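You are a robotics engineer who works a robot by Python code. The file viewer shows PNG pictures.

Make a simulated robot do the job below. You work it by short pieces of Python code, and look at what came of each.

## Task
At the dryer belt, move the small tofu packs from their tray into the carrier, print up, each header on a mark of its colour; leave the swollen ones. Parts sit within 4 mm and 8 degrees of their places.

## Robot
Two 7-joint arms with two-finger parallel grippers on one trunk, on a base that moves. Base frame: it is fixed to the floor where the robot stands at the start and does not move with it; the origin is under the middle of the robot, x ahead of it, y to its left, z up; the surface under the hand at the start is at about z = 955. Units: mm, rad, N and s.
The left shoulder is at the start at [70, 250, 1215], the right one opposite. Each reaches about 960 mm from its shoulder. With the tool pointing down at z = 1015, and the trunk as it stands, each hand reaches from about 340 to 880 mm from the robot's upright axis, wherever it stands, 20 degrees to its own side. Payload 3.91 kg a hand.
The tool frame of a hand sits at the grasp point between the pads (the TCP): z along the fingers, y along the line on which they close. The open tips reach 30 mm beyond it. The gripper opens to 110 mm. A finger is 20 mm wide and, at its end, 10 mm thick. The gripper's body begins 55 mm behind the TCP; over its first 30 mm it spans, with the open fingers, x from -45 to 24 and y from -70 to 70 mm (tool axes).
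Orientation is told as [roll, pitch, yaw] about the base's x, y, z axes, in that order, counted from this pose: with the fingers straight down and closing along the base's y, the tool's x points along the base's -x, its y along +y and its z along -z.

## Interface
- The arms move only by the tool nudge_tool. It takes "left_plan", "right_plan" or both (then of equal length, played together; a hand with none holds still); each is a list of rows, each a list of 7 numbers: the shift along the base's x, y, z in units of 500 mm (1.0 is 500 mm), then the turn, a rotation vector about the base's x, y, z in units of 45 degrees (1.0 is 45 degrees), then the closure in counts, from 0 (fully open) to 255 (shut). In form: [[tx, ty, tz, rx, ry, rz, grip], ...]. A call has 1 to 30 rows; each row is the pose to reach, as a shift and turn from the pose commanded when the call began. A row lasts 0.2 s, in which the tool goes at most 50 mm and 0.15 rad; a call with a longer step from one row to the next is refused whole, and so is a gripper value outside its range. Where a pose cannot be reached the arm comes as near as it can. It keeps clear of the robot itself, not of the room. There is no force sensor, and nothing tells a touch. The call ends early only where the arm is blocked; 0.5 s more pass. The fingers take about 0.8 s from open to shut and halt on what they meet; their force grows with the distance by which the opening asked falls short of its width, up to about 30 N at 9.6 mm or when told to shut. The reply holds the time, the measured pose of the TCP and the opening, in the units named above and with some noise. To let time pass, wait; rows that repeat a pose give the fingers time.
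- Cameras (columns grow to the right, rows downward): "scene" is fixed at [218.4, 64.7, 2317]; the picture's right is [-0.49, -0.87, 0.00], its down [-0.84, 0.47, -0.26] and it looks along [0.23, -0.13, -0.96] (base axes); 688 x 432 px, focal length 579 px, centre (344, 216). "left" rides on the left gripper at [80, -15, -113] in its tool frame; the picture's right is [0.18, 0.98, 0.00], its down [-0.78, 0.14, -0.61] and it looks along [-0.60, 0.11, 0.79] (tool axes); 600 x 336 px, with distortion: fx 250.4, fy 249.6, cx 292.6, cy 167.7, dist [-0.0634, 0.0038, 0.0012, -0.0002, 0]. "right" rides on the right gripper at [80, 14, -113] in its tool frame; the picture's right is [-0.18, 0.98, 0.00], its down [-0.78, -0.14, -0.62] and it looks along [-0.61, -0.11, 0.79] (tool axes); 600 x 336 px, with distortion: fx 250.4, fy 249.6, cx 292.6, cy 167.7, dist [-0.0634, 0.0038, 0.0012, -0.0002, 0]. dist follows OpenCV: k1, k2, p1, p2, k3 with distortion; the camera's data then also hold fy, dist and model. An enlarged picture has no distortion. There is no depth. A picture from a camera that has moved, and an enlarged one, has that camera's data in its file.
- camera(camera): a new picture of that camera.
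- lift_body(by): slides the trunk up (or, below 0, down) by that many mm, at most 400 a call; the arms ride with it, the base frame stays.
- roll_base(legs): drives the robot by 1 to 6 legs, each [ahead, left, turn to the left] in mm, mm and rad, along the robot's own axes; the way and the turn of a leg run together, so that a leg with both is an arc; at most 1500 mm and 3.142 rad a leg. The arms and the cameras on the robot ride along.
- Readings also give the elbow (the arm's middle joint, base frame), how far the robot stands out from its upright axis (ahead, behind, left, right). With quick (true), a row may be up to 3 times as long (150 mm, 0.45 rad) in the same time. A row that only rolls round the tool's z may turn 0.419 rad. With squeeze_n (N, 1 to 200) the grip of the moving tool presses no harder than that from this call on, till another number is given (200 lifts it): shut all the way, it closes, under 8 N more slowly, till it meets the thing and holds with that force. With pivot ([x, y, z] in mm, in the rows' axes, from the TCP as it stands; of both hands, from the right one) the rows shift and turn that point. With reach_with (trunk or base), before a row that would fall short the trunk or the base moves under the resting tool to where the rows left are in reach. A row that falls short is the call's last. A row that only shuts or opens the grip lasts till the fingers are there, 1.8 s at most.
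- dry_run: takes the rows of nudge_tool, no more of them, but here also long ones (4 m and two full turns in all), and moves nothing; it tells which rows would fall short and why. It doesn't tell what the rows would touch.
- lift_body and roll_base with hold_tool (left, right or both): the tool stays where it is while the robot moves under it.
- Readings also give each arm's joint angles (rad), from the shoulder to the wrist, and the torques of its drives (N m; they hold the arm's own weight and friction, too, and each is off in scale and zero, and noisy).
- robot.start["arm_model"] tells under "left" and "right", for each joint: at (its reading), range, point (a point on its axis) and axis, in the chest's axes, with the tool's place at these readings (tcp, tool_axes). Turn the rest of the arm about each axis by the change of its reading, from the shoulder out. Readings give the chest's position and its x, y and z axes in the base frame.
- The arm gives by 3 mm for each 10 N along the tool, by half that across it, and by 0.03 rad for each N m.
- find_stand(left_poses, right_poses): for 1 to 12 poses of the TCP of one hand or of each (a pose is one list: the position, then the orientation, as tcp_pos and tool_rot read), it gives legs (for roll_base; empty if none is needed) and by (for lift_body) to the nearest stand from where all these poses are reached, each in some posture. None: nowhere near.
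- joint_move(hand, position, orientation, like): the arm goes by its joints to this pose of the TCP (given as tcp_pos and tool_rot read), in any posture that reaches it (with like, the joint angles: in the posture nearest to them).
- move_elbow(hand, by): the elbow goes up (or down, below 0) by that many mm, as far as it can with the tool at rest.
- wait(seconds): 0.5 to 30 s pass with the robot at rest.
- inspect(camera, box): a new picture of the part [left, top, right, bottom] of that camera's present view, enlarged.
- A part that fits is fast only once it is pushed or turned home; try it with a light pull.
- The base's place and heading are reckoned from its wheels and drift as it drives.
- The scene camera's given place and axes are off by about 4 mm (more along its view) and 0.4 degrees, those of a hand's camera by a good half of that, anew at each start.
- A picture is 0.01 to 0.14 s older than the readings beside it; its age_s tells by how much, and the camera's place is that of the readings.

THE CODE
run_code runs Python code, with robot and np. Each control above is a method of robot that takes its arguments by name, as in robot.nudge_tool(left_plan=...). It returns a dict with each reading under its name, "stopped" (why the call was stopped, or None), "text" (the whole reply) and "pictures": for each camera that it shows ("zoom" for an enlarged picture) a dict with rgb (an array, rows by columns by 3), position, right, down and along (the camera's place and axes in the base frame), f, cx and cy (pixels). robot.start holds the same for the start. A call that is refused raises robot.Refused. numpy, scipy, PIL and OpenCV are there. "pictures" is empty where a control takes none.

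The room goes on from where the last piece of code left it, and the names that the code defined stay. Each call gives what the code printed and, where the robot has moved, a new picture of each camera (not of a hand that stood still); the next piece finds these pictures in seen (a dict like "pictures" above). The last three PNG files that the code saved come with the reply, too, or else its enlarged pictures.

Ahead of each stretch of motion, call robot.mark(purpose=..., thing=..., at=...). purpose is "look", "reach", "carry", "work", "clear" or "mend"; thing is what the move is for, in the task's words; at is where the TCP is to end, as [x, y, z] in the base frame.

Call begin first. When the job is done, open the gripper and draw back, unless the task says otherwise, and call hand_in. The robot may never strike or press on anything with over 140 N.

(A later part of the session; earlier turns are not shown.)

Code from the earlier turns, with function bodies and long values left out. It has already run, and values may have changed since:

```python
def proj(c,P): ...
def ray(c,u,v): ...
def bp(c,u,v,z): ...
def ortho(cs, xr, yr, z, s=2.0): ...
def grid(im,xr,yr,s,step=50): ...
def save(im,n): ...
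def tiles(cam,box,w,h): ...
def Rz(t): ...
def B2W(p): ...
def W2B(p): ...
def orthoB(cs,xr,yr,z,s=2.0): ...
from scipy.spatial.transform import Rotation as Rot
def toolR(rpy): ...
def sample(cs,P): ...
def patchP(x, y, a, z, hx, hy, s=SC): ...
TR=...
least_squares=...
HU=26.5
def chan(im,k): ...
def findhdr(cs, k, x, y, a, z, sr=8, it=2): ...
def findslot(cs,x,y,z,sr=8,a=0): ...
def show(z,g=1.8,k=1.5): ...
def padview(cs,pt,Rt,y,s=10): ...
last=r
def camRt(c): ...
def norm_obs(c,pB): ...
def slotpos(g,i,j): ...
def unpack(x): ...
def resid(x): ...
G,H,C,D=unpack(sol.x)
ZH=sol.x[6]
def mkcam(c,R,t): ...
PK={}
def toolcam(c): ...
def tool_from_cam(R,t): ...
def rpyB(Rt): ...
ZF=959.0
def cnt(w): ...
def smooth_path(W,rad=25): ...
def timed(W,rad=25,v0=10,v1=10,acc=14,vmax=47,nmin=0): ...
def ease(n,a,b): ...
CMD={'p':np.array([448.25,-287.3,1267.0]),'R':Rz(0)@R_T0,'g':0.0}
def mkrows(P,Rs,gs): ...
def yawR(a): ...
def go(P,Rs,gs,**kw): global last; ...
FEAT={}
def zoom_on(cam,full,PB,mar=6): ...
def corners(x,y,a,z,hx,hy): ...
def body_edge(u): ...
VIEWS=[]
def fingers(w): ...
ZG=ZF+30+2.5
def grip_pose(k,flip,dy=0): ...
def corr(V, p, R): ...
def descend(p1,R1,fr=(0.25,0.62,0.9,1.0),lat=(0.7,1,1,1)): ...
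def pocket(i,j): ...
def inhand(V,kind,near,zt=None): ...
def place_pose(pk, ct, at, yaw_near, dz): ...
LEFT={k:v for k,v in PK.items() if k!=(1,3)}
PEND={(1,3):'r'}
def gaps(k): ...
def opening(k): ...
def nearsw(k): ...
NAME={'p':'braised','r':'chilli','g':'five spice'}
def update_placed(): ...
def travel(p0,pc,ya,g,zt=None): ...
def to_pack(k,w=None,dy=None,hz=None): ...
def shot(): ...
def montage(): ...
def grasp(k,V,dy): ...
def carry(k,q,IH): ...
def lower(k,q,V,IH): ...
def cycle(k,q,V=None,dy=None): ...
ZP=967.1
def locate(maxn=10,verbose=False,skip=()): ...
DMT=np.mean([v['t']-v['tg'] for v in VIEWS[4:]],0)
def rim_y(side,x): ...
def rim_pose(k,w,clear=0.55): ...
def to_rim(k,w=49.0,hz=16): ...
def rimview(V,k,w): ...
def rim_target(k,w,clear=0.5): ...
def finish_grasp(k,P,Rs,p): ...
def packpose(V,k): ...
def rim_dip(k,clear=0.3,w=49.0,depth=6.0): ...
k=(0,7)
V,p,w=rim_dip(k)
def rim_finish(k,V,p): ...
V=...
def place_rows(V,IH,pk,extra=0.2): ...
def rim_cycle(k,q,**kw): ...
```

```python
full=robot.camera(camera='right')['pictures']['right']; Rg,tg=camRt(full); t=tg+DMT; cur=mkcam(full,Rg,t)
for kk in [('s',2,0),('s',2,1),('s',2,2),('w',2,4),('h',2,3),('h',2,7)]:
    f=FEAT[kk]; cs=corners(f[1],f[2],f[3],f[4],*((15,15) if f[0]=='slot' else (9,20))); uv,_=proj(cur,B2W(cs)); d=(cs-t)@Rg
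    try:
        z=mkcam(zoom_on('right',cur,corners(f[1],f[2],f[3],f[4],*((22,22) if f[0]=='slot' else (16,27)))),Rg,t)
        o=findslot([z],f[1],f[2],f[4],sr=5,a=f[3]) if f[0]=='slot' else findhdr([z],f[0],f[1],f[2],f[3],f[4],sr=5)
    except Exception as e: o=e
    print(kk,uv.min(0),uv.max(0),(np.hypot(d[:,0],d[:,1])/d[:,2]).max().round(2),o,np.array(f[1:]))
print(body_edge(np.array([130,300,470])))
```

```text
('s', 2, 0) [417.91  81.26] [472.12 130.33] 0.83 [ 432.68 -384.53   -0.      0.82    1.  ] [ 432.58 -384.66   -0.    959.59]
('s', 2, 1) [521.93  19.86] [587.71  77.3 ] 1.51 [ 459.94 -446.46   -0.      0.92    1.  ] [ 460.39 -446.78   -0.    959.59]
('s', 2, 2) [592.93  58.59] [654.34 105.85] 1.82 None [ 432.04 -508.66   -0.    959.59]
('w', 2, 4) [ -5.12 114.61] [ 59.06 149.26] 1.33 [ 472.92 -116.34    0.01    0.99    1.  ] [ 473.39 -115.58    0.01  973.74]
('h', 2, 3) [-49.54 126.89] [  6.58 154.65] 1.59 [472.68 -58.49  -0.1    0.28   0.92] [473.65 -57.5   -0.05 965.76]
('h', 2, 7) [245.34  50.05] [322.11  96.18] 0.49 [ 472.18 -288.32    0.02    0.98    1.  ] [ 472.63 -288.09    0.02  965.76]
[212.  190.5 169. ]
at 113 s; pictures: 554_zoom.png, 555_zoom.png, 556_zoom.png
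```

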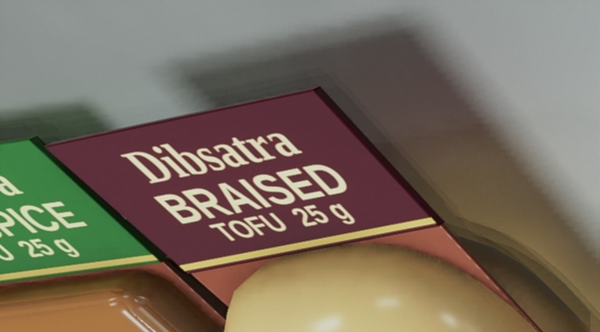

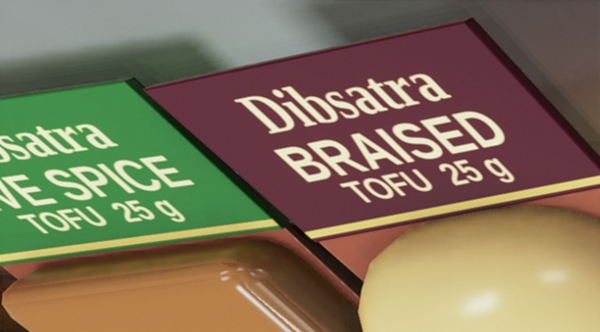

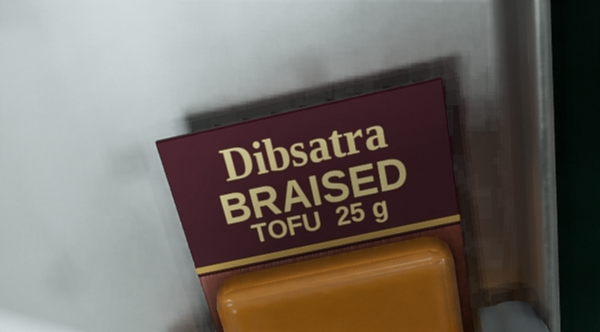

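```python
def locate(maxn=10,verbose=False,skip=()):
    full=robot.camera(camera='right')['pictures']['right']
    Rg,tg=camRt(full); R=Rg; t=tg+DMT
    cur=mkcam(full,R,t); cand=[]
    for k,f in FEAT.items():
        if k in skip: continue
        cs=corners(f[1],f[2],f[3],f[4],*((15,15) if f[0]=='slot' else (9,20))); uv,z=proj(cur,B2W(cs))
        d=(cs-t)@R
        if (z<20).any() or (np.hypot(d[:,0],d[:,1])/d[:,2]>1.62).any(): continue
        if uv[:,0].min()<-12 or uv[:,0].max()>612 or uv[:,1].min()<-4 or (uv[:,1]>body_edge(uv[:,0])).any(): continue
        cand.append((np.linalg.norm(cs.mean(0)-t),k,cs))
    cand.sort(key=lambda c:c[0]); good={}; Pw=[]; N=[]; Wt=[]
    for _,k,cs in cand:
        if len(good)>=maxn: break
        f=FEAT[k]; z=zoom_on('right',cur,corners(f[1],f[2],f[3],f[4],*((22,22) if f[0]=='slot' else (16,27)))); zc=mkcam(z,R,t)
        o=findslot([zc],f[1],f[2],f[4],sr=5,a=f[3]) if f[0]=='slot' else findhdr([zc],f[0],f[1],f[2],f[3],f[4],sr=5)
        if o is not None and o[3]>(0.8 if f[0]=='slot' else 0.88):
            good[k]=o; Pw.append([f[1],f[2],f[4]]); N.append(norm_obs(zc,[o[0],o[1],f[4]])); Wt.append(0.1 if o[3]>0.88 else 0.2)
            if f[0]!='slot' and o[3]>0.97:
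                for v in (-18,18):
                    Pw.append(np.array([f[1],f[2],f[4]])+Rz(f[3])@[0,v,0]); N.append(norm_obs(zc,np.array([o[0],o[1],f[4]])+Rz(o[2])@[0,v*o[4]/1.001,0])); Wt.append(0.1)
    Pw=np.array(Pw).reshape(-1,3); N=np.array(N).reshape(-1,2); Wt=np.array(Wt).reshape(-1,1)
    def rs(x):
        d=(Pw-(t+x[3:]))@(Rot.from_rotvec(x[:3]).as_matrix()@R)
        return np.r_[((d[:,:2]/d[:,2:]-N)*d[:,2:]/Wt).ravel(),x[:3]/0.0012,x[3:]/1.0]
    s=least_squares(rs,np.zeros(6),x_scale=[.001]*3+[1]*3)
    s=least_squares(rs,s.x,loss='cauchy',f_scale=2,x_scale=[.001]*3+[1]*3); x=s.x
    R2=Rot.from_rotvec(x[:3]).as_matrix()@R; t2=t+x[3:]
    e=np.r_[np.linalg.norm(s.fun[:2*len(Pw)].reshape(-1,2),axis=1)*0.1,0]
    Rt,p=tool_from_cam(R2,t2); dr=Rot.from_matrix(Rt@CMD['R'].T).as_rotvec()
    V=dict(R=R2,t=t2,Rt=Rt,p=p,full=mkcam(full,R2,t2),Rg=Rg,tg=tg,cmd=dict(CMD),read=W2B(last['right_tcp_pos']),n=len(good),dr=dr,good=good)
    VIEWS.append(V)
    print('  loc n',len(good),'max',e.max().round(2),'vis-cmd',p-CMD['p'],'rot',dr*1000)
    if verbose: print({k:o.round(3) for k,o in good.items()},e)
    return V
k=(2,7); w=49.5; p,ya,side=rim_target(k,w,0.35)
V=locate(skip=[('h',)+k]); print('at',V['p']-p); rimview(V,k,w); packpose(V,k)
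assert V['p'][2]-ZG<7.0
try:
    IH=rim_finish(k,V,p); V,IH=carry(k,(0,5),IH); lower(k,(0,5),V,IH)
    cycle((0,5),(0,3))
    cycle((0,3),(1,1))
finally: montage()
```

```text
loc n 3 max 0.19 vis-cmd [0.68 1.3  1.99] rot [-3.74  4.14 -8.77]
at [-0.78 -0.07  4.57]
  outer pad edge at [ 437.08 -311.03  966.11] outer face clears rim by 0.5274648313676948
  pack moved [0.01 0.01] -0.01 [0.98 1.  ]
t 114.9 rows 3 stopped None w 41.3 read-cmd [-1.88  0.64 -0.61] chest z 1219.4
  loc n 3 max 0.21 vis-cmd [0.74 1.7  2.39] rot [-1.76  1.76 -8.31]
  grasp off [-0.72  0.84  0.4 ]
inhand: centre in tool [ 9.12 -0.06 25.9 ] ang -0.04 cc 0.978 | map [ 446.54 -285.34  966.  ] -0.43
t 118.9 rows 15 stopped None w 41.4 read-cmd [-2.54  1.43 -1.25] chest z 1216.4
  loc n 4 max 0.09 vis-cmd [0.29 0.28 2.  ] rot [ 2.82  0.19 -3.72]
inhand: centre in tool [ 9.18 -0.02 25.88] ang -0.09 cc 0.988 | map [ 611.71 -696.15  980.57] -0.4
  place shift [ -0.14  -0.04 -14.02] 0.16
t 120.0 rows 4 stopped None w 41.4 read-cmd [-2.3  -0.37  0.77] chest z 1216.4
  loc n 2 max 0.01 vis-cmd [-0.43  0.01  2.65] rot [ 1.47  0.09 -5.96]
inhand: centre in tool [ 9.17 -0.04 25.9 ] ang -0.07 cc 0.988 | map [ 610.85 -696.47  967.19] -0.4
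  seated off [-0.62 -1.04  0.09]
== to pack (0, 5) gaps [12.4 60. ] w 48.2 dy -0.89
t 124.1 rows 17 stopped None w 48.6 read-cmd [-1.09  3.16  0.5 ] chest z 1219.8
  placed (0, 5) off [-0.48 -1.  ] deg -0.2 scale 1.0035
  loc n 7 max 0.15 vis-cmd [2.28 2.14 2.48] rot [-3.02  0.92 -2.7 ]
t 126.6 rows 5 stopped None w 41.6 read-cmd [-1.04  1.63  0.58] chest z 1219.8
  loc n 3 max 0.1 vis-cmd [2.16 1.37 3.17] rot [-3.22 -0.13 -5.54]
  grasp off [-0.12 -0.77  0.08]
inhand: centre in tool [-8.07  0.04 25.33] ang 0.05 cc 0.989 | map [ 614.91 -174.96  966.25] 178.92
t 130.5 rows 14 stopped None w 41.6 read-cmd [-2.16  1.32 -1.08] chest z 1223.1
  loc n 5 max 0.12 vis-cmd [-0.07  1.3   0.22] rot [ 1.7  -1.66 -4.43]
inhand: centre in tool [-8.03  0.   25.32] ang -0.05 cc 0.991 | map [ 611.92 -571.02  978.77] 179.6
  place shift [ -0.06  -0.41 -12.22] 0.15
t 131.6 rows 4 stopped None w 41.6 read-cmd [-1.38  2.42 -1.07] chest z 1223.1
  loc n 5 max 0.08 vis-cmd [0.43 1.42 1.36] rot [ 1.98 -0.86 -6.66]
inhand: centre in tool [-8.02 -0.   25.29] ang -0.06 cc 0.991 | map [ 612.34 -571.3   967.73] 179.64
  seated off [0.34 0.14 0.63]
== to pack (0, 3) gaps [14.7 14.6] w 48.6 dy 0.02
t 135.8 rows 17 stopped None w 48.5 read-cmd [ 0.01  3.32 -0.4 ] chest z 1220.0
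  placed (0, 3) off [ 0.11 -0.04] deg -0.16 scale 1.0012
  loc n 5 max 0.08 vis-cmd [2.45 2.08 1.53] rot [-2.26 -4.82 -4.91]
t 137.8 rows 5 stopped None w 41.5 read-cmd [-1.12  2.16  0.13] chest z 1220.0
  loc n 3 max 0.05 vis-cmd [2.01 2.02 1.89] rot [-1.61  0.04 -3.93]
  grasp off [-0.44 -0.06 -0.24]
inhand: centre in tool [ 8.57 -0.03 25.07] ang 0.07 cc 0.992 | map [615.33 -58.03 966.14] -2.0
t 141.0 rows 14 stopped None w 41.5 read-cmd [-3.    0.79 -1.23] chest z 1226.3
  loc n 3 max 0.05 vis-cmd [0.06 0.72 1.59] rot [-1.36  2.46 -3.21]
inhand: centre in tool [ 8.6  -0.04 24.99] ang 0.09 cc 0.988 | map [ 529.37 -447.41  980.21] -0.46
  place shift [  0.01  -0.12 -13.66] 0.21
t 142.4 rows 4 stopped None w 41.5 read-cmd [-0.89  3.29  1.63] chest z 1226.3
  loc n 3 max 0.04 vis-cmd [0.4  1.84 2.68] rot [-0.97  4.16 -6.94]
inhand: centre in tool [ 8.6  -0.04 25.03] ang 0.09 cc 0.989 | map [ 529.69 -446.4   967.58] -0.46
  seated off [0.24 0.68 0.48]
at 142 s; pictures: scene, right, rim.png, m.png
```

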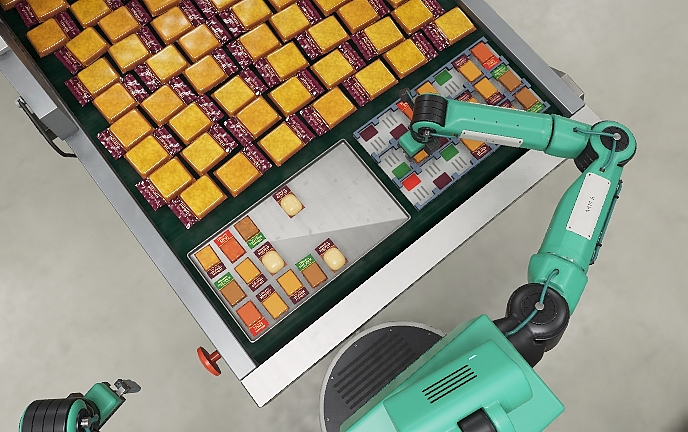

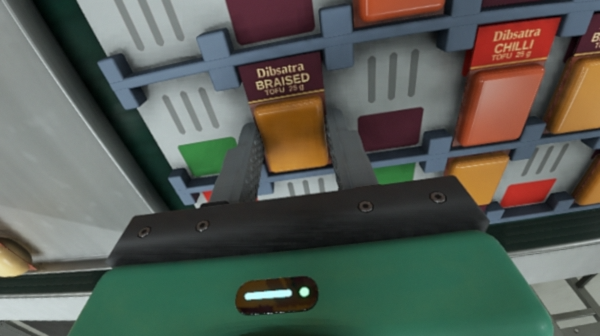

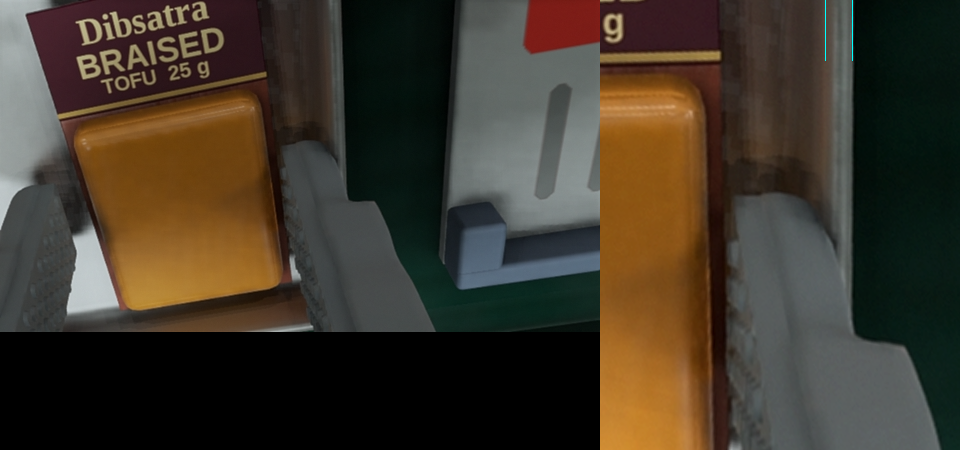

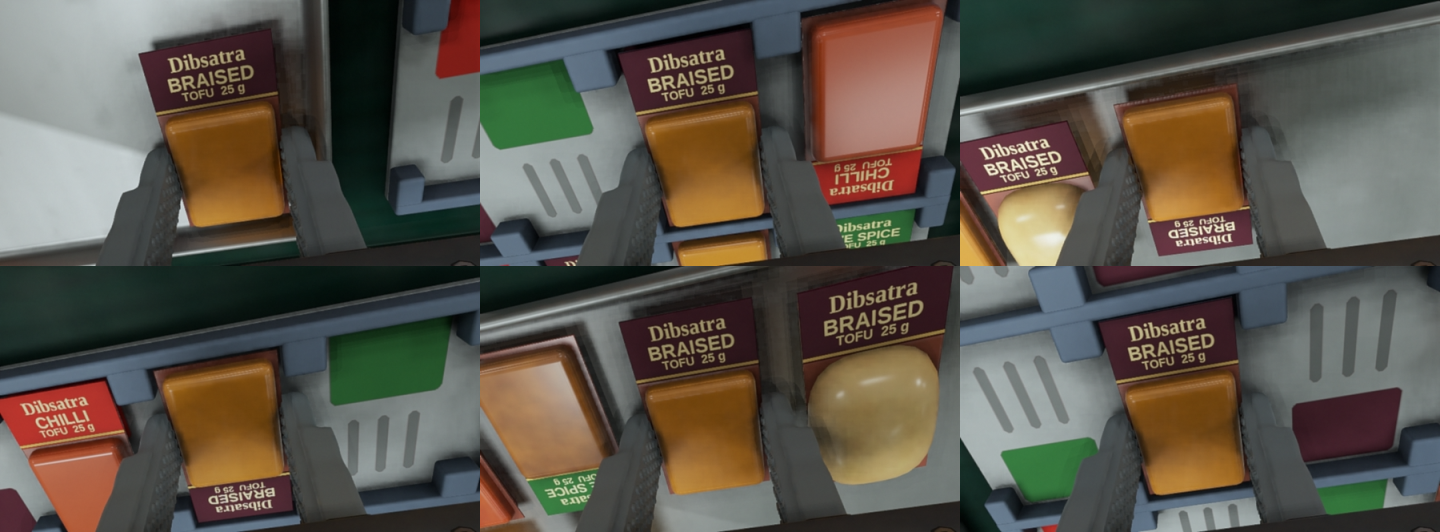

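```python
ERR=np.array([2.0,1.6,1.7])
try:
    cycle((0,2),(1,0))
    cycle((0,1),(2,0))
    k=(0,0); V,p,w=rim_dip(k,clear=0.35,depth=5.0)
finally: montage()
```

```text
== to pack (0, 2) gaps [12.8 60. ] w 48.4 dy -0.81
t 146.3 rows 16 stopped None w 48.5 read-cmd [0.22 2.9  0.6 ] chest z 1219.4
  loc n 4 max 0.08 vis-cmd [3.34 2.42 2.75] rot [-0.49 -0.14 -4.55]
t 148.3 rows 5 stopped None w 41.5 read-cmd [-0.66  2.57  1.35] chest z 1219.4
  loc n 3 max 0.11 vis-cmd [2.97 2.82 3.05] rot [ 0.23 -0.05 -9.06]
  grasp off [-0.37  0.4  -0.3 ]
inhand: centre in tool [-7.39  0.05 25.01] ang -0.21 cc 0.993 | map [616.01   0.73 966.19] 179.44
t 151.5 rows 14 stopped None w 41.5 read-cmd [-2.48  3.11 -0.77] chest z 1222.8
  loc n 1 max 0.0 vis-cmd [0.59 2.18 2.98] rot [-0.11  0.44 -6.22]
inhand: centre in tool [-7.39  0.06 25.02] ang -0.18 cc 0.993 | map [ 530.19 -383.86  981.53] 179.36
Traceback (most recent call last):
  File "code35", line 4, in <module>
    cycle((0,2),(1,0))
    ~~~~~^^^^^^^^^^^^^
  File "code23", line 40, in cycle
    IH=grasp(k,V,dy); V,IH=carry(k,q,IH); lower(k,q,V,IH)
                           ~~~~~^^^^^^^^
  File "code23", line 27, in carry
    assert I2 is not None and np.abs(I2['ct']-IH['ct']).max()<2 and V['n']>=2,'carry'
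           ^^^^^^^^^^^^^^^^^^^^^^^^^^^^^^^^^^^^^^^^^^^^^^^^^^^^^^^^^^^^^^^^^^
AssertionError: carry
at 152 s; pictures: scene, right, m.png
```

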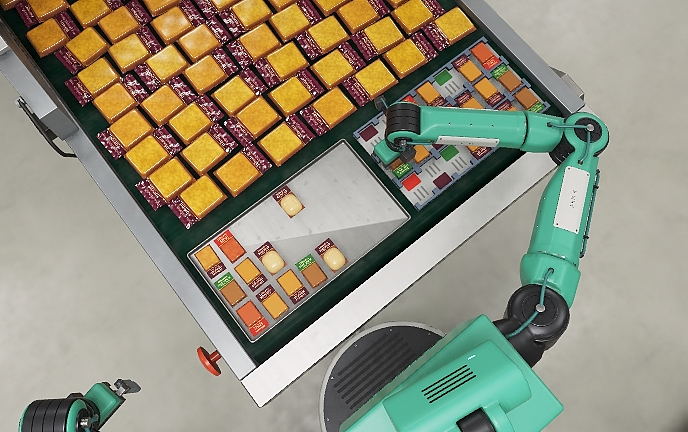

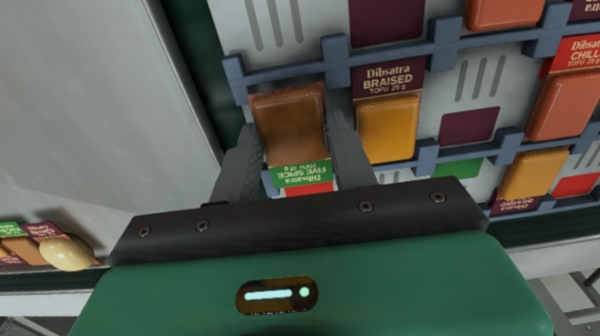

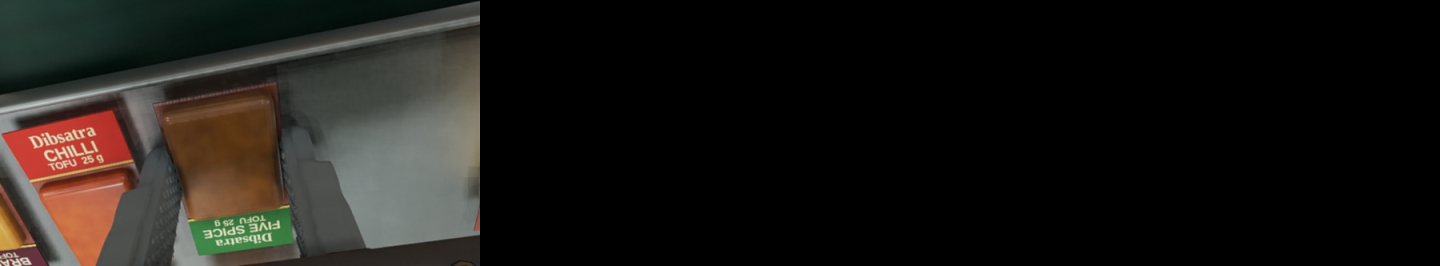

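```python
a=np.radians(-0.3); FEAT['c',1,1]=('p',529.5+HU*np.cos(a),-446.45+HU*np.sin(a),a,966.9)
V=locate(verbose=True); IH=inhand(V,'g',False)
def scene_hdr(kind,c,a):
    full=mkcam(robot.camera(camera='scene')['pictures']['scene'],*C['S']); h=c[:2]+HU*np.array([np.cos(a),np.sin(a)])
    z=mkcam(zoom_on('scene',full,corners(h[0],h[1],0,c[2],60,60)),*C['S']); o=findhdr([z],kind,h[0],h[1],a,c[2]-0.3,sr=6)
    return None if o is None else np.r_[o[:2]-HU*np.array([np.cos(o[2]),np.sin(o[2])]),np.degrees(o[2]),o[3]]
print('scene says',scene_hdr('g',IH['c'],IH['a']),'pocket',pocket(1,0))
def lower(k,q,V,IH):
    kind,dr=TR[k[0]][k[1]]; pk=pocket(*q)
    P,Rs=place_rows(V,IH,pk,extra=0.6)
    robot.mark(purpose="carry", thing="%s tofu pack into its pocket"%NAME[kind], at=[float(v) for v in B2W(P[-1])])
    go(P,Rs,[255]*len(P)); FEAT.pop(('s',)+q,None); PEND[q]=kind
    V=locate(); I2=inhand(V,kind,dr=='F'); shot()
    off=I2['c']-[pk[0],pk[1],ZP]; print('  seated off',off)
    FEAT[('c',)+q]=(kind,I2['c'][0]-0.15+HU*np.cos(I2['a']),I2['c'][1]+HU*np.sin(I2['a']),I2['a']+0.002,966.9)
    assert np.abs(off[:2]).max()<2.2 and abs(off[2])<1.8,'seat'
montage()
```

```text
loc n 2 max 0.08 vis-cmd [0.28 1.98 2.83] rot [ 0.12  0.43 -5.63]
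{('c', 1, 1): array([ 556.32, -446.58,   -0.01,    0.99,    1.  ]), ('s', 1, 2): array([ 543.31, -509.29,   -0.  ,    0.82,    1.  ])} [0.01 0.05 0.08 0.07 0.  ]
inhand: centre in tool [-7.39  0.05 25.02] ang -0.19 cc 0.993 | map [ 529.89 -384.06  981.39] 179.41
scene says [ 530.21 -384.14  179.48    0.99] pocket [ 529.71 -385.08    3.14]
at 152 s; pictures: 686_zoom.png, 687_zoom.png, 689_zoom.png
```

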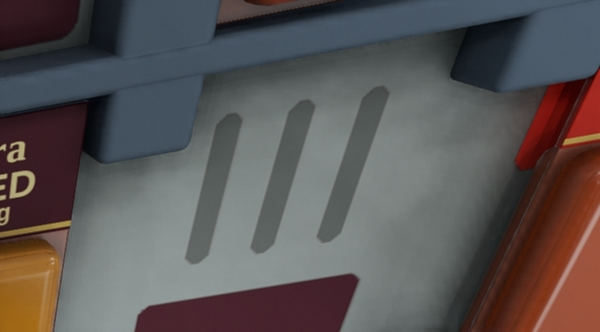

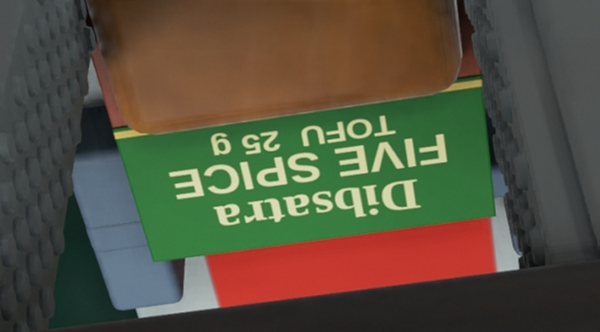

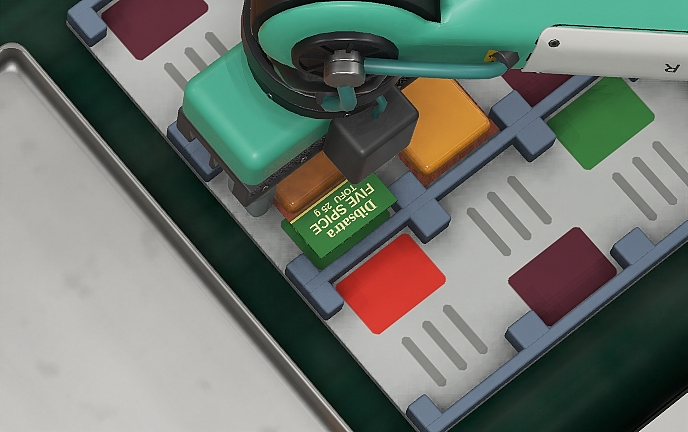

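```python
ERR=np.array([2.6,2.2,2.2])
try:
    lower((0,2),(1,0),V,IH)
    cycle((0,1),(2,0))
    k=(0,0); V,p,w=rim_dip(k,clear=0.45,depth=5.0)
finally: montage()
```

```text
place shift [ -0.07  -0.52 -15.04] 0.34
t 152.6 rows 4 stopped None w 41.5 read-cmd [-2.23  2.89  1.47] chest z 1222.8
  loc n 2 max 0.08 vis-cmd [0.58 1.69 3.42] rot [ -0.84   0.14 -11.26]
inhand: centre in tool [-7.4   0.08 25.04] ang -0.15 cc 0.994 | map [ 530.1  -384.91  966.92] 179.39
  seated off [ 0.39  0.18 -0.18]
== to pack (0, 1) gaps [13.6 60. ] w 48.8 dy -0.59
t 157.2 rows 16 stopped None w 49.2 read-cmd [-0.94  0.77  1.2 ] chest z 1223.8
  placed (1, 1) off [0.47 0.75] deg -0.21 scale 1.0011
  loc n 1 max 0.01 vis-cmd [2.51 0.65 3.35] rot [-1.27 -0.38 -5.92]
Traceback (most recent call last):
  File "code37", line 5, in <module>
    cycle((0,1),(2,0))
    ~~~~~^^^^^^^^^^^^^
  File "code23", line 39, in cycle
    assert V['n']>=2
           ^^^^^^^^^
AssertionError
at 157 s; pictures: scene, right, m.png
```

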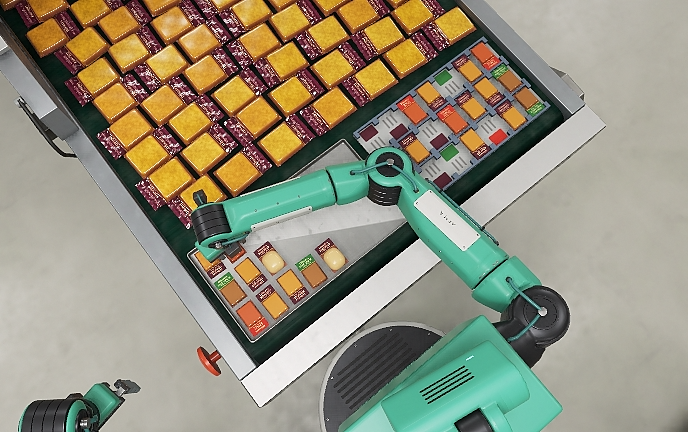

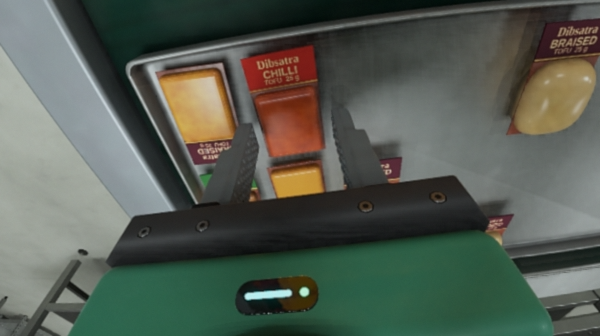

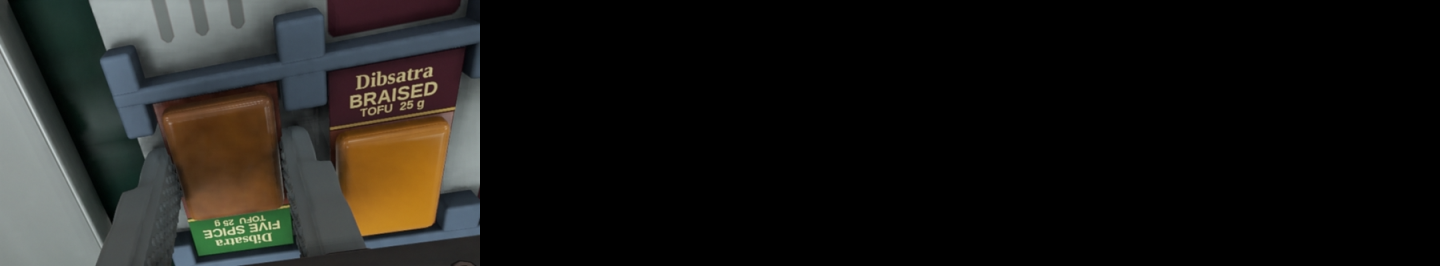

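```python
import inspect as _i
_old=locate
def locate(maxn=10,verbose=False,skip=()):
    full=robot.camera(camera='right')['pictures']['right']
    Rg,tg=camRt(full); R=Rg; t=tg+DMT
    cur=mkcam(full,R,t); cand=[]
    for k,f in FEAT.items():
        if k in skip: continue
        cs=corners(f[1],f[2],f[3],f[4],*((15,15) if f[0]=='slot' else (9,20))); uv,z=proj(cur,B2W(cs))
        d=(cs-t)@R
        if (z<20).any() or (np.hypot(d[:,0],d[:,1])/d[:,2]>1.9).any(): continue
        if uv[:,0].min()<-40 or uv[:,0].max()>640 or uv[:,1].min()<-10 or (uv[:,1]>body_edge(uv[:,0])+3).any(): continue
        cand.append((np.linalg.norm(cs.mean(0)-t),k,cs))
    cand.sort(key=lambda c:c[0]); good={}; Pw=[]; N=[]; Wt=[]
    for _,k,cs in cand:
        if len(good)>=maxn: break
        f=FEAT[k]
        try: z=zoom_on('right',cur,corners(f[1],f[2],f[3],f[4],*((22,22) if f[0]=='slot' else (16,27))))
        except robot.Refused: continue
        zc=mkcam(z,R,t)
        o=findslot([zc],f[1],f[2],f[4],sr=5,a=f[3]) if f[0]=='slot' else findhdr([zc],f[0],f[1],f[2],f[3],f[4],sr=5)
        if o is not None and o[3]>(0.8 if f[0]=='slot' else 0.88):
            good[k]=o; Pw.append([f[1],f[2],f[4]]); N.append(norm_obs(zc,[o[0],o[1],f[4]])); Wt.append(0.1 if o[3]>0.88 else 0.2)
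            if f[0]!='slot' and o[3]>0.97:
                for v in (-18,18):
                    Pw.append(np.array([f[1],f[2],f[4]])+Rz(f[3])@[0,v,0]); N.append(norm_obs(zc,np.array([o[0],o[1],f[4]])+Rz(o[2])@[0,v*o[4]/1.002,0])); Wt.append(0.1)
    Pw=np.array(Pw).reshape(-1,3); N=np.array(N).reshape(-1,2); Wt=np.array(Wt).reshape(-1,1)
    def rs(x):
        d=(Pw-(t+x[3:]))@(Rot.from_rotvec(x[:3]).as_matrix()@R)
        return np.r_[((d[:,:2]/d[:,2:]-N)*d[:,2:]/Wt).ravel(),x[:3]/0.0012,x[3:]/1.0]
    s=least_squares(rs,np.zeros(6),x_scale=[.001]*3+[1]*3)
    s=least_squares(rs,s.x,loss='cauchy',f_scale=2,x_scale=[.001]*3+[1]*3); x=s.x
    R2=Rot.from_rotvec(x[:3]).as_matrix()@R; t2=t+x[3:]
    e=np.r_[np.linalg.norm(s.fun[:2*len(Pw)].reshape(-1,2),axis=1)*0.1,0]
    Rt,p=tool_from_cam(R2,t2); dr=Rot.from_matrix(Rt@CMD['R'].T).as_rotvec()
    V=dict(R=R2,t=t2,Rt=Rt,p=p,full=mkcam(full,R2,t2),Rg=Rg,tg=tg,cmd=dict(CMD),read=W2B(last['right_tcp_pos']),n=len(good),dr=dr,good=good)
    VIEWS.append(V)
    print('  loc n',len(good),'max',e.max().round(2),'vis-cmd',p-CMD['p'],'rot',dr*1000)
    if verbose: print({k:o.round(3) for k,o in good.items()},e)
    return V
def cycle(k,q,V=None,dy=None):
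    if V is None: V,dy=to_pack(k)
    assert V['n']>=2 or ('h',)+k in V['good']
    IH=grasp(k,V,dy); V,IH=carry(k,q,IH); lower(k,q,V,IH)
V=locate(verbose=True)
try:
    cycle((0,1),(2,0),V,opening((0,1))[1])
finally: montage()
```

```text
loc n 2 max 0.04 vis-cmd [2.55 0.7  3.58] rot [-1.62 -0.43 -7.44]
{('h', 0, 1): array([640.9 ,  58.13,   0.03,   0.99,   1.  ]), ('w', 0, 4): array([ 640.12, -117.31,    0.01,    0.98,    1.  ])} [0.02 0.04 0.01 0.02 0.   0.04 0.  ]
t 159.4 rows 5 stopped None w 41.4 read-cmd [-2.63  0.96  2.08] chest z 1223.8
  loc n 0 max 0.0 vis-cmd [0.35 0.78 3.25] rot [-0.03 -1.51 -2.32]
  grasp off [-2.2   0.08 -0.93]
inhand: centre in tool [ 8.41  0.   24.81] ang 0.05 cc 0.997 | map [614.37  57.63 965.78] 2.01
t 163.6 rows 16 stopped None w 41.4 read-cmd [-2.34  1.5   0.24] chest z 1223.4
  placed (1, 0) off [0.8  0.05] deg 0.1 scale 1.0014
  loc n 4 max 0.2 vis-cmd [0.82 0.83 2.25] rot [ 1.29  0.83 -6.34]
inhand: centre in tool [ 8.45  0.01 24.84] ang 0.02 cc 0.979 | map [ 447.35 -384.93  980.76] -0.58
  place shift [ -0.26  -0.19 -14.41] 0.34
t 164.6 rows 4 stopped None w 41.4 read-cmd [-0.5   1.42  0.95] chest z 1222.9
  loc n 3 max 0.16 vis-cmd [0.83 1.03 3.26] rot [-1.57 -2.43 -6.71]
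inhand: centre in tool [ 8.44 -0.02 24.79] ang 0.08 cc 0.981 | map [ 447.17 -384.91  967.44] -0.32
  seated off [ 0.56 -0.19  0.34]
at 165 s; pictures: scene, right, m.png
```

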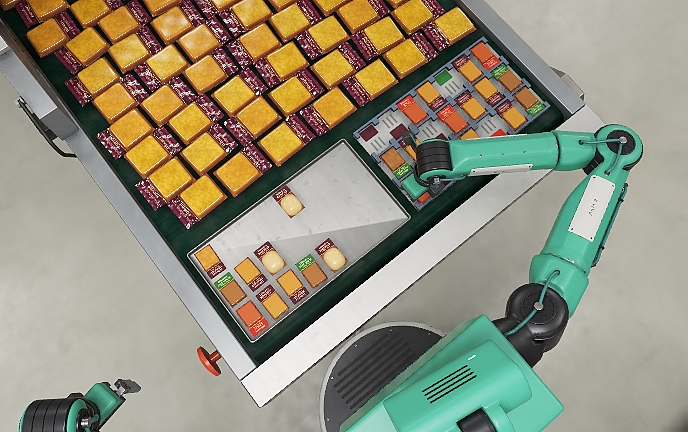

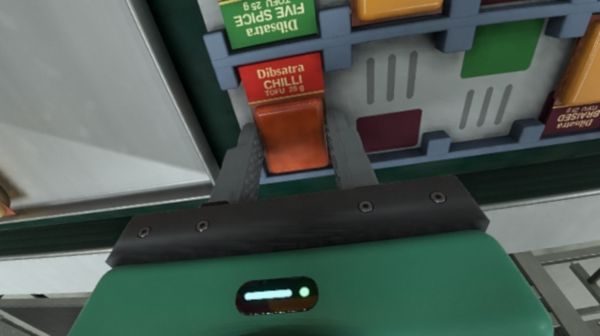

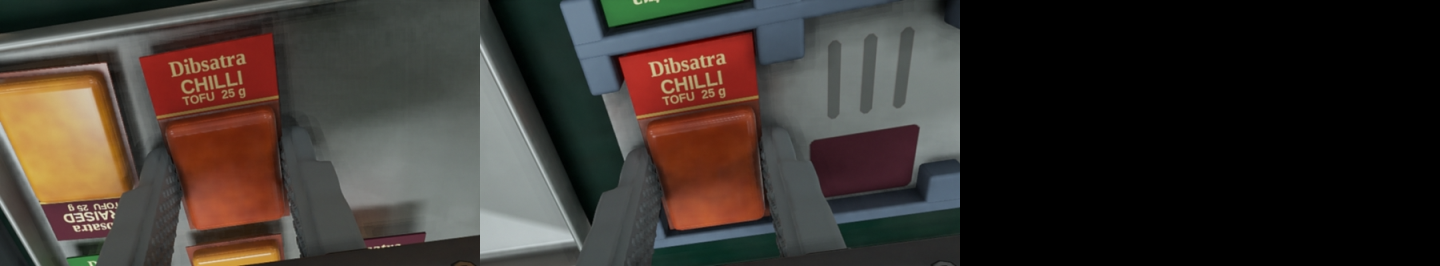

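```python
ERR=np.array([2.5,1.4,2.8])
k=(0,0); V=to_rim(k,49.0); w=last['right_gripper_width']; print({a:b.round(3) for a,b in V['good'].items()}); rimview(V,k,w); fingers(w)
```

```text
== to rim pack (0, 0)
t 169.5 rows 18 stopped None w 49.6 read-cmd [-3.    2.54 -0.3 ] chest z 1223.1
  placed (2, 0) off [ 0.34 -0.24] deg -0.09 scale 1.0016
  loc n 1 max 0.01 vis-cmd [1.88 2.02 1.72] rot [-0.8   0.05 -6.75]
{('h', 0, 0): array([586.73, 116.62,   3.1 ,   0.99,   1.01])}
  outer pad edge at [623.93 138.69 976.4 ] outer face clears rim by -0.33851124842774993
at 169 s; pictures: scene, right, rim.png, prof.png
```

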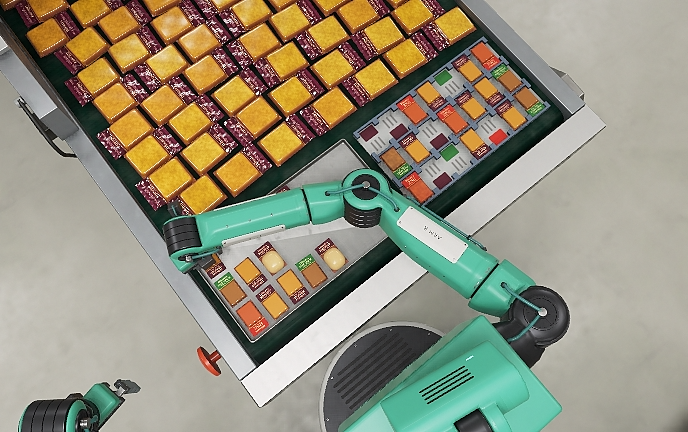

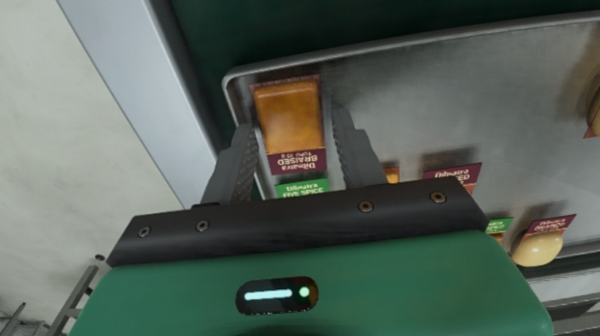

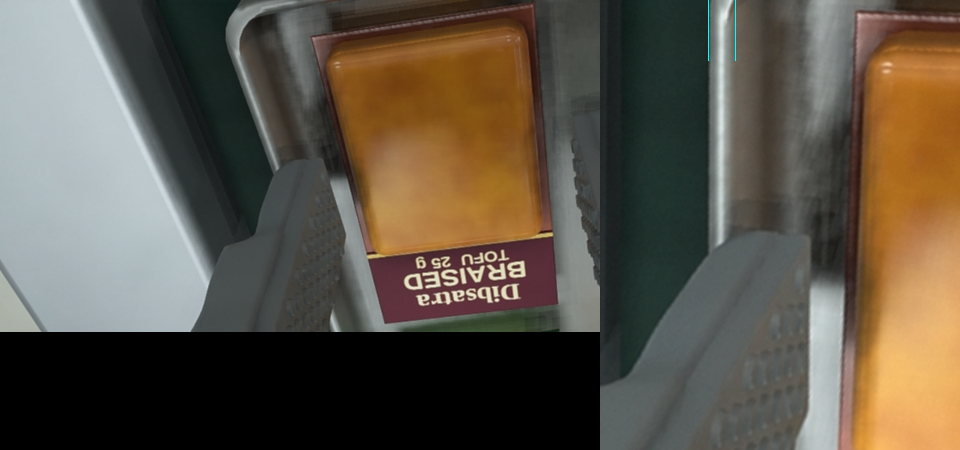

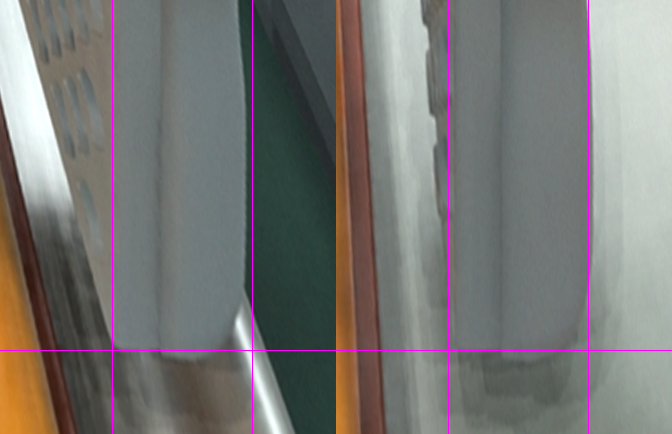

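```python
def rim_dip2(k,V,clear=0.35,depth=5.0):
    w=last['right_gripper_width']; p,ya,side=rim_target(k,w,clear)
    p1,R1_=corr(V,p+[0,0,depth],yawR(ya)); print('  shift',p1-CMD['p'])
    assert V['n']>=1 and np.abs((p1-CMD['p'])[:2]).max()<4
    P,Rs=descend(p1,R1_,fr=(0.15,0.55,1.0),lat=(1,1,1))
    robot.mark(purpose="reach", thing="%s tofu pack by the tray's rim"%NAME[TR[k[0]][k[1]][0]], at=[float(v) for v in B2W(p1-[0,0,depth])])
    go(P,Rs,[CMD['g']]*3); V=locate(); print('  at',V['p']-p); rimview(V,k,w)
    return V,p,w
try:
    V,p,w=rim_dip2(k,V)
    assert V['p'][2]-ZG<6.8,'finger not in the gap'
    IH=rim_finish(k,V,p); V,IH=carry(k,(0,1),IH); lower(k,(0,1),V,IH)
    cycle((1,1),(1,2))
finally: montage()
```

```text
shift [ 0.62 -0.42 -9.92]
t 170.3 rows 3 stopped None w 49.6 read-cmd [-2.03  0.97 -1.18] chest z 1223.1
  loc n 1 max 0.08 vis-cmd [2.71 1.65 0.21] rot [-4.36  2.52 -5.06]
  at [ 0.83 -0.36  3.49]
  outer pad edge at [625.09 137.83 964.9 ] outer face clears rim by 0.5142439283896749
t 172.0 rows 3 stopped None w 41.4 read-cmd [-2.37  1.22 -0.79] chest z 1223.1
  loc n 0 max 0.0 vis-cmd [0.89 0.8  0.35] rot [-0.95 -1.25 -5.31]
  grasp off [-0.99 -1.71  0.14]
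inhand: centre in tool [-8.32  0.08 26.22] ang 0.09 cc 0.991 | map [615.   111.72 965.41] 179.74
t 176.6 rows 17 stopped None w 0.0 read-cmd [-0.71  2.12  0.02] chest z 1222.7
  loc n 4 max 0.12 vis-cmd [2.09 1.24 1.28] rot [-0.69 -4.95 -3.92]
inhand failed [ 580.48 -446.99    3.72    0.28    1.3 ]
Traceback (most recent call last):
  File "code40", line 13, in <module>
    IH=rim_finish(k,V,p); V,IH=carry(k,(0,1),IH); lower(k,(0,1),V,IH)
                               ~~~~~^^^^^^^^^^^^
  File "code23", line 27, in carry
    assert I2 is not None and np.abs(I2['ct']-IH['ct']).max()<2 and V['n']>=2,'carry'
           ^^^^^^^^^^^^^^^^^^^^^^^^^^^^^^^^^^^^^^^^^^^^^^^^^^^^^^^^^^^^^^^^^^
AssertionError: carry
at 177 s; pictures: scene, right, rim.png, m.png
```

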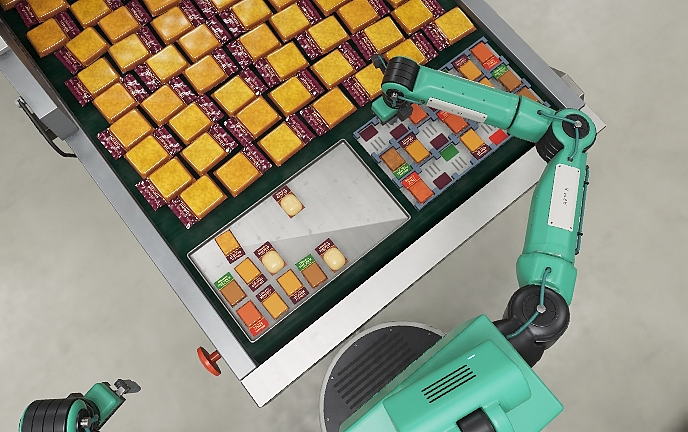

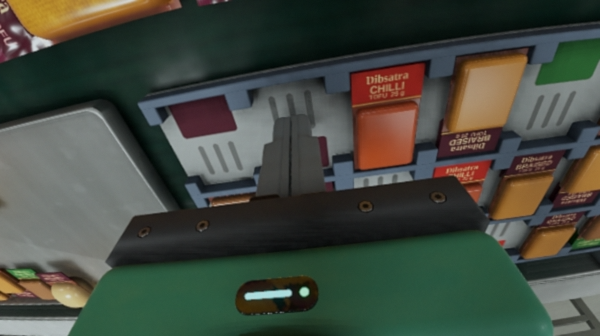

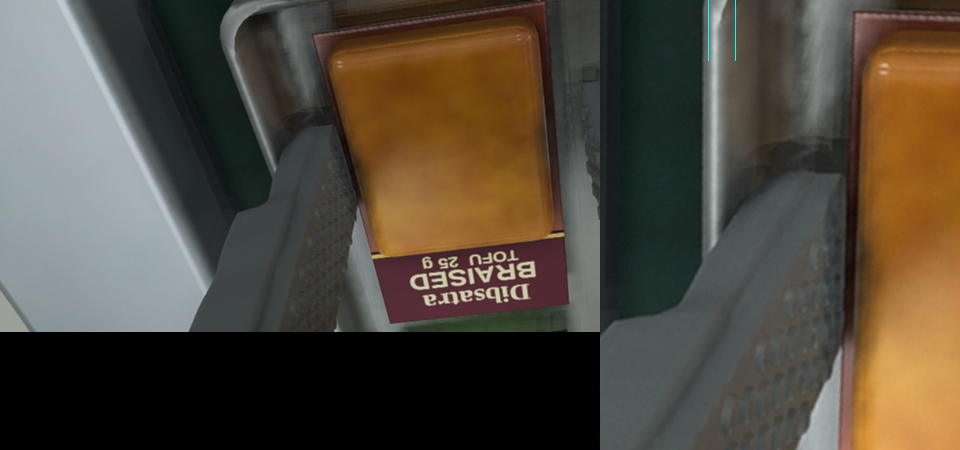

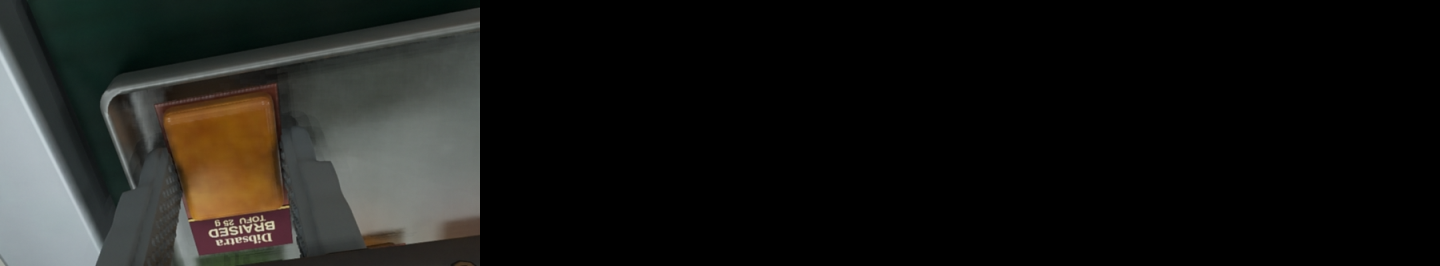

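```python
S1=[mkcam(c,*C['S']) for c in tiles('scene',[180,180,360,345],100,63)]
xr=(385,690); yr=(-170,170)
save(grid(orthoB(S1,xr,yr,ZH,3),xr,yr,3),'tray.png')
for kk,f in FEAT.items():
    if kk[0] in 'hw':
        o=findhdr(S1,f[0],f[1],f[2],f[3],f[4],sr=5); print(kk,None if o is None else (o[:2]-f[1:3],np.degrees(o[2]-f[3]).round(2),o[3:].round(3)))
print(last['text'])
```

```text
('h', 1, 0) (array([0.01, 0.04]), np.float64(-0.02), array([1., 1.]))
('h', 1, 1) (array([-0.02,  0.05]), np.float64(0.0), array([1., 1.]))
('h', 2, 0) (array([0.01, 0.03]), np.float64(-0.01), array([1., 1.]))
('h', 2, 1) (array([-0.03,  0.07]), np.float64(0.01), array([1., 1.]))
('h', 2, 2) (array([-0.02, -0.01]), np.float64(0.0), array([1., 1.]))
('h', 2, 3) (array([-0.04,  0.01]), np.float64(0.01), array([1., 1.]))
('w', 0, 4) (array([ 0.04, -0.03]), np.float64(-0.0), array([1., 1.]))
('w', 1, 2) (array([-0.01, -0.01]), np.float64(-0.01), array([1., 1.]))
('w', 2, 4) (array([-0.05, -0.  ]), np.float64(-0.01), array([1., 1.]))
time_s: 176.6
left_tcp_pos: [354.2, 467.0, 1233.3]
left_tool_rot: [0.002, -0.003, 0.367]
left_gripper_width: 109.9
left_joint angles: [2.108, 1.414, -1.592, 1.974, -1.279, 1.998, -2.316]
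left_joint torques: [9.96, -13.14, 2.5, 1.07, 0.12, 0.08, -0.19]
left_elbow: [43.5, 597.5, 1266.9]
right_tcp_pos: [685.2, -337.8, 1004.8]
right_tool_rot: [0.001, 0.004, -2.978]
right_gripper_width: 0.0
right_joint angles: [1.356, 0.998, -1.339, 1.609, -1.689, 1.621, 0.595]
right_joint torques: [20.7, 3.3, 9.36, -0.12, -0.01, 0.14, 0.15]
right_elbow: [399.9, -578.5, 1177.6]
right joints allow a turn about the tool's z of: [2.443, -3.491]
trunk travel left (down, up): [-659.0, 281.0]
robot x, y, heading: [8.7, -58.0, 0.168]
stands out: [727.0, 290.0, 714.0, 653.0]
chest position: [12.4, -59.3, 1222.7]
chest axes: [[0.9863, 0.1651, -0.0032], [-0.1651, 0.9863, -0.0003], [0.0031, 0.0008, 1.0]]
at 177 s; pictures: tray.png
```

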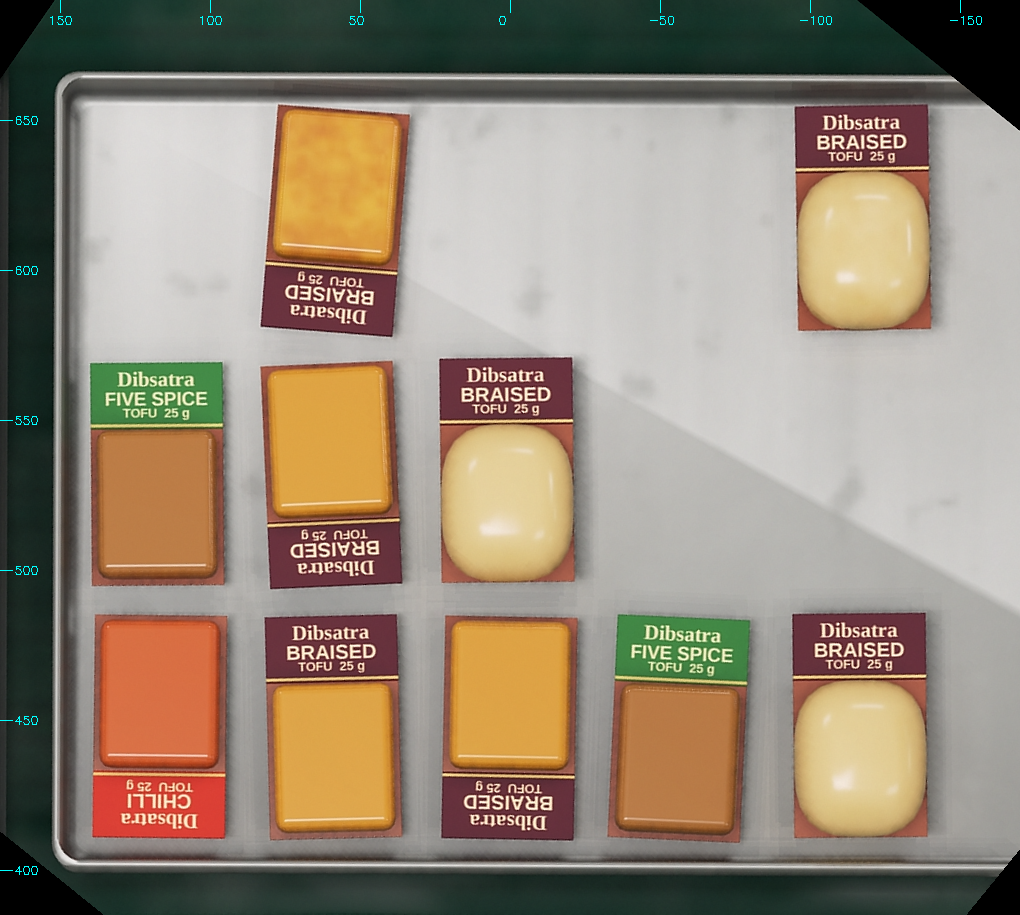

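```python
o=findhdr(S1,'p',590,60,np.radians(175.6),ZH,sr=8); print(o,np.degrees(o[2]))
k=(0,0); PK[k]=np.array([o[0]-HU*np.cos(o[2]),o[1]-HU*np.sin(o[2]),o[2]]); LEFT[k]=PK[k]; FEAT[('h',)+k]=('p',o[0],o[1],o[2],ZH)
SQ=11; ZG=ZF+30+2.0
def grasp(k,V,dy,purpose="reach"):
    kind,dr=TR[k[0]][k[1]]
    p,ya=grip_pose(k,True,dy); p1,R1_=corr(V,p-[0,0,0.4],yawR(ya))
    P,Rs=descend(p1,R1_,fr=(0.2,0.55,0.87,1.0),lat=(0.85,1,1,1))
    robot.mark(purpose=purpose, thing="%s tofu pack"%NAME[kind], at=[float(v) for v in B2W(p1)])
    return finish_grasp(k,P,Rs,p)
def finish_grasp(k,P,Rs,p):
    kind,dr=TR[k[0]][k[1]]
    r=go(P+[P[-1]],Rs+[Rs[-1]],[CMD['g']]*len(P)+[255],squeeze_n=SQ)
    FEAT.pop(('h',)+k,None); LEFT.pop(k,None)
    V=locate(); print('  grasp off',V['p']-p); IH=inhand(V,kind,dr=='F'); shot()
    assert 40<r['right_gripper_width']<43 and IH is not None and 23<IH['ct'][2]<27,'grasp'
    return IH
p,ya=grip_pose(k,True,0); pc=p+[0,0,19]-np.array([2.5,1.0,3.0])
P,Rs,gs=travel(CMD['p'],pc,ya,cnt(52)); n=len(P); gs=list(255+(cnt(52)-255)*ease(n,1,8))
robot.mark(purpose="mend", thing="braised tofu pack that slipped back into the tray", at=[float(v) for v in B2W(pc)])
try:
    go(P,Rs,gs); update_placed(); V=locate(); assert ('h',)+k in V['good']
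    IH=grasp(k,V,0,"mend"); V,IH=carry(k,(0,1),IH); lower(k,(0,1),V,IH)
finally: montage()
```

```text
[590.29  60.35   3.06   1.     1.  ] 175.50537146931174
t 181.0 rows 16 stopped None w 52.4 read-cmd [-2.1  1.4  0.5] chest z 1219.1
  loc n 2 max 0.04 vis-cmd [3.01 1.2  1.96] rot [-4.46 -4.94 -5.87]
t 183.4 rows 5 stopped None w 41.4 read-cmd [-0.52  1.93  1.66] chest z 1219.1
  loc n 0 max 0.0 vis-cmd [2.51 0.62 3.54] rot [-0.98 -0.23 -3.16]
  grasp off [-0.51 -0.58  1.18]
inhand: centre in tool [-7.46 -0.04 24.9 ] ang -0.07 cc 0.99 | map [616.63  57.76 967.31] 175.74
t 187.8 rows 16 stopped None w 41.4 read-cmd [-2.16  2.35 -0.66] chest z 1222.6
  loc n 3 max 0.11 vis-cmd [0.47 0.82 1.4 ] rot [ 0.21 -1.95 -8.02]
inhand: centre in tool [-7.45  0.02 25.16] ang 0.07 cc 0.991 | map [ 612.97 -447.62  979.68] 179.15
  place shift [ -0.2   -0.09 -13.33] 0.6
t 188.9 rows 4 stopped None w 41.4 read-cmd [-1.97  2.44 -0.02] chest z 1222.6
  loc n 3 max 0.09 vis-cmd [1.05 1.54 2.26] rot [ 0.01 -2.09 -9.95]
inhand: centre in tool [-7.46  0.02 25.17] ang 0.07 cc 0.991 | map [ 613.34 -447.06  967.2 ] 179.64
  seated off [0.8  0.38 0.1 ]
at 189 s; pictures: scene, right, m.png
```

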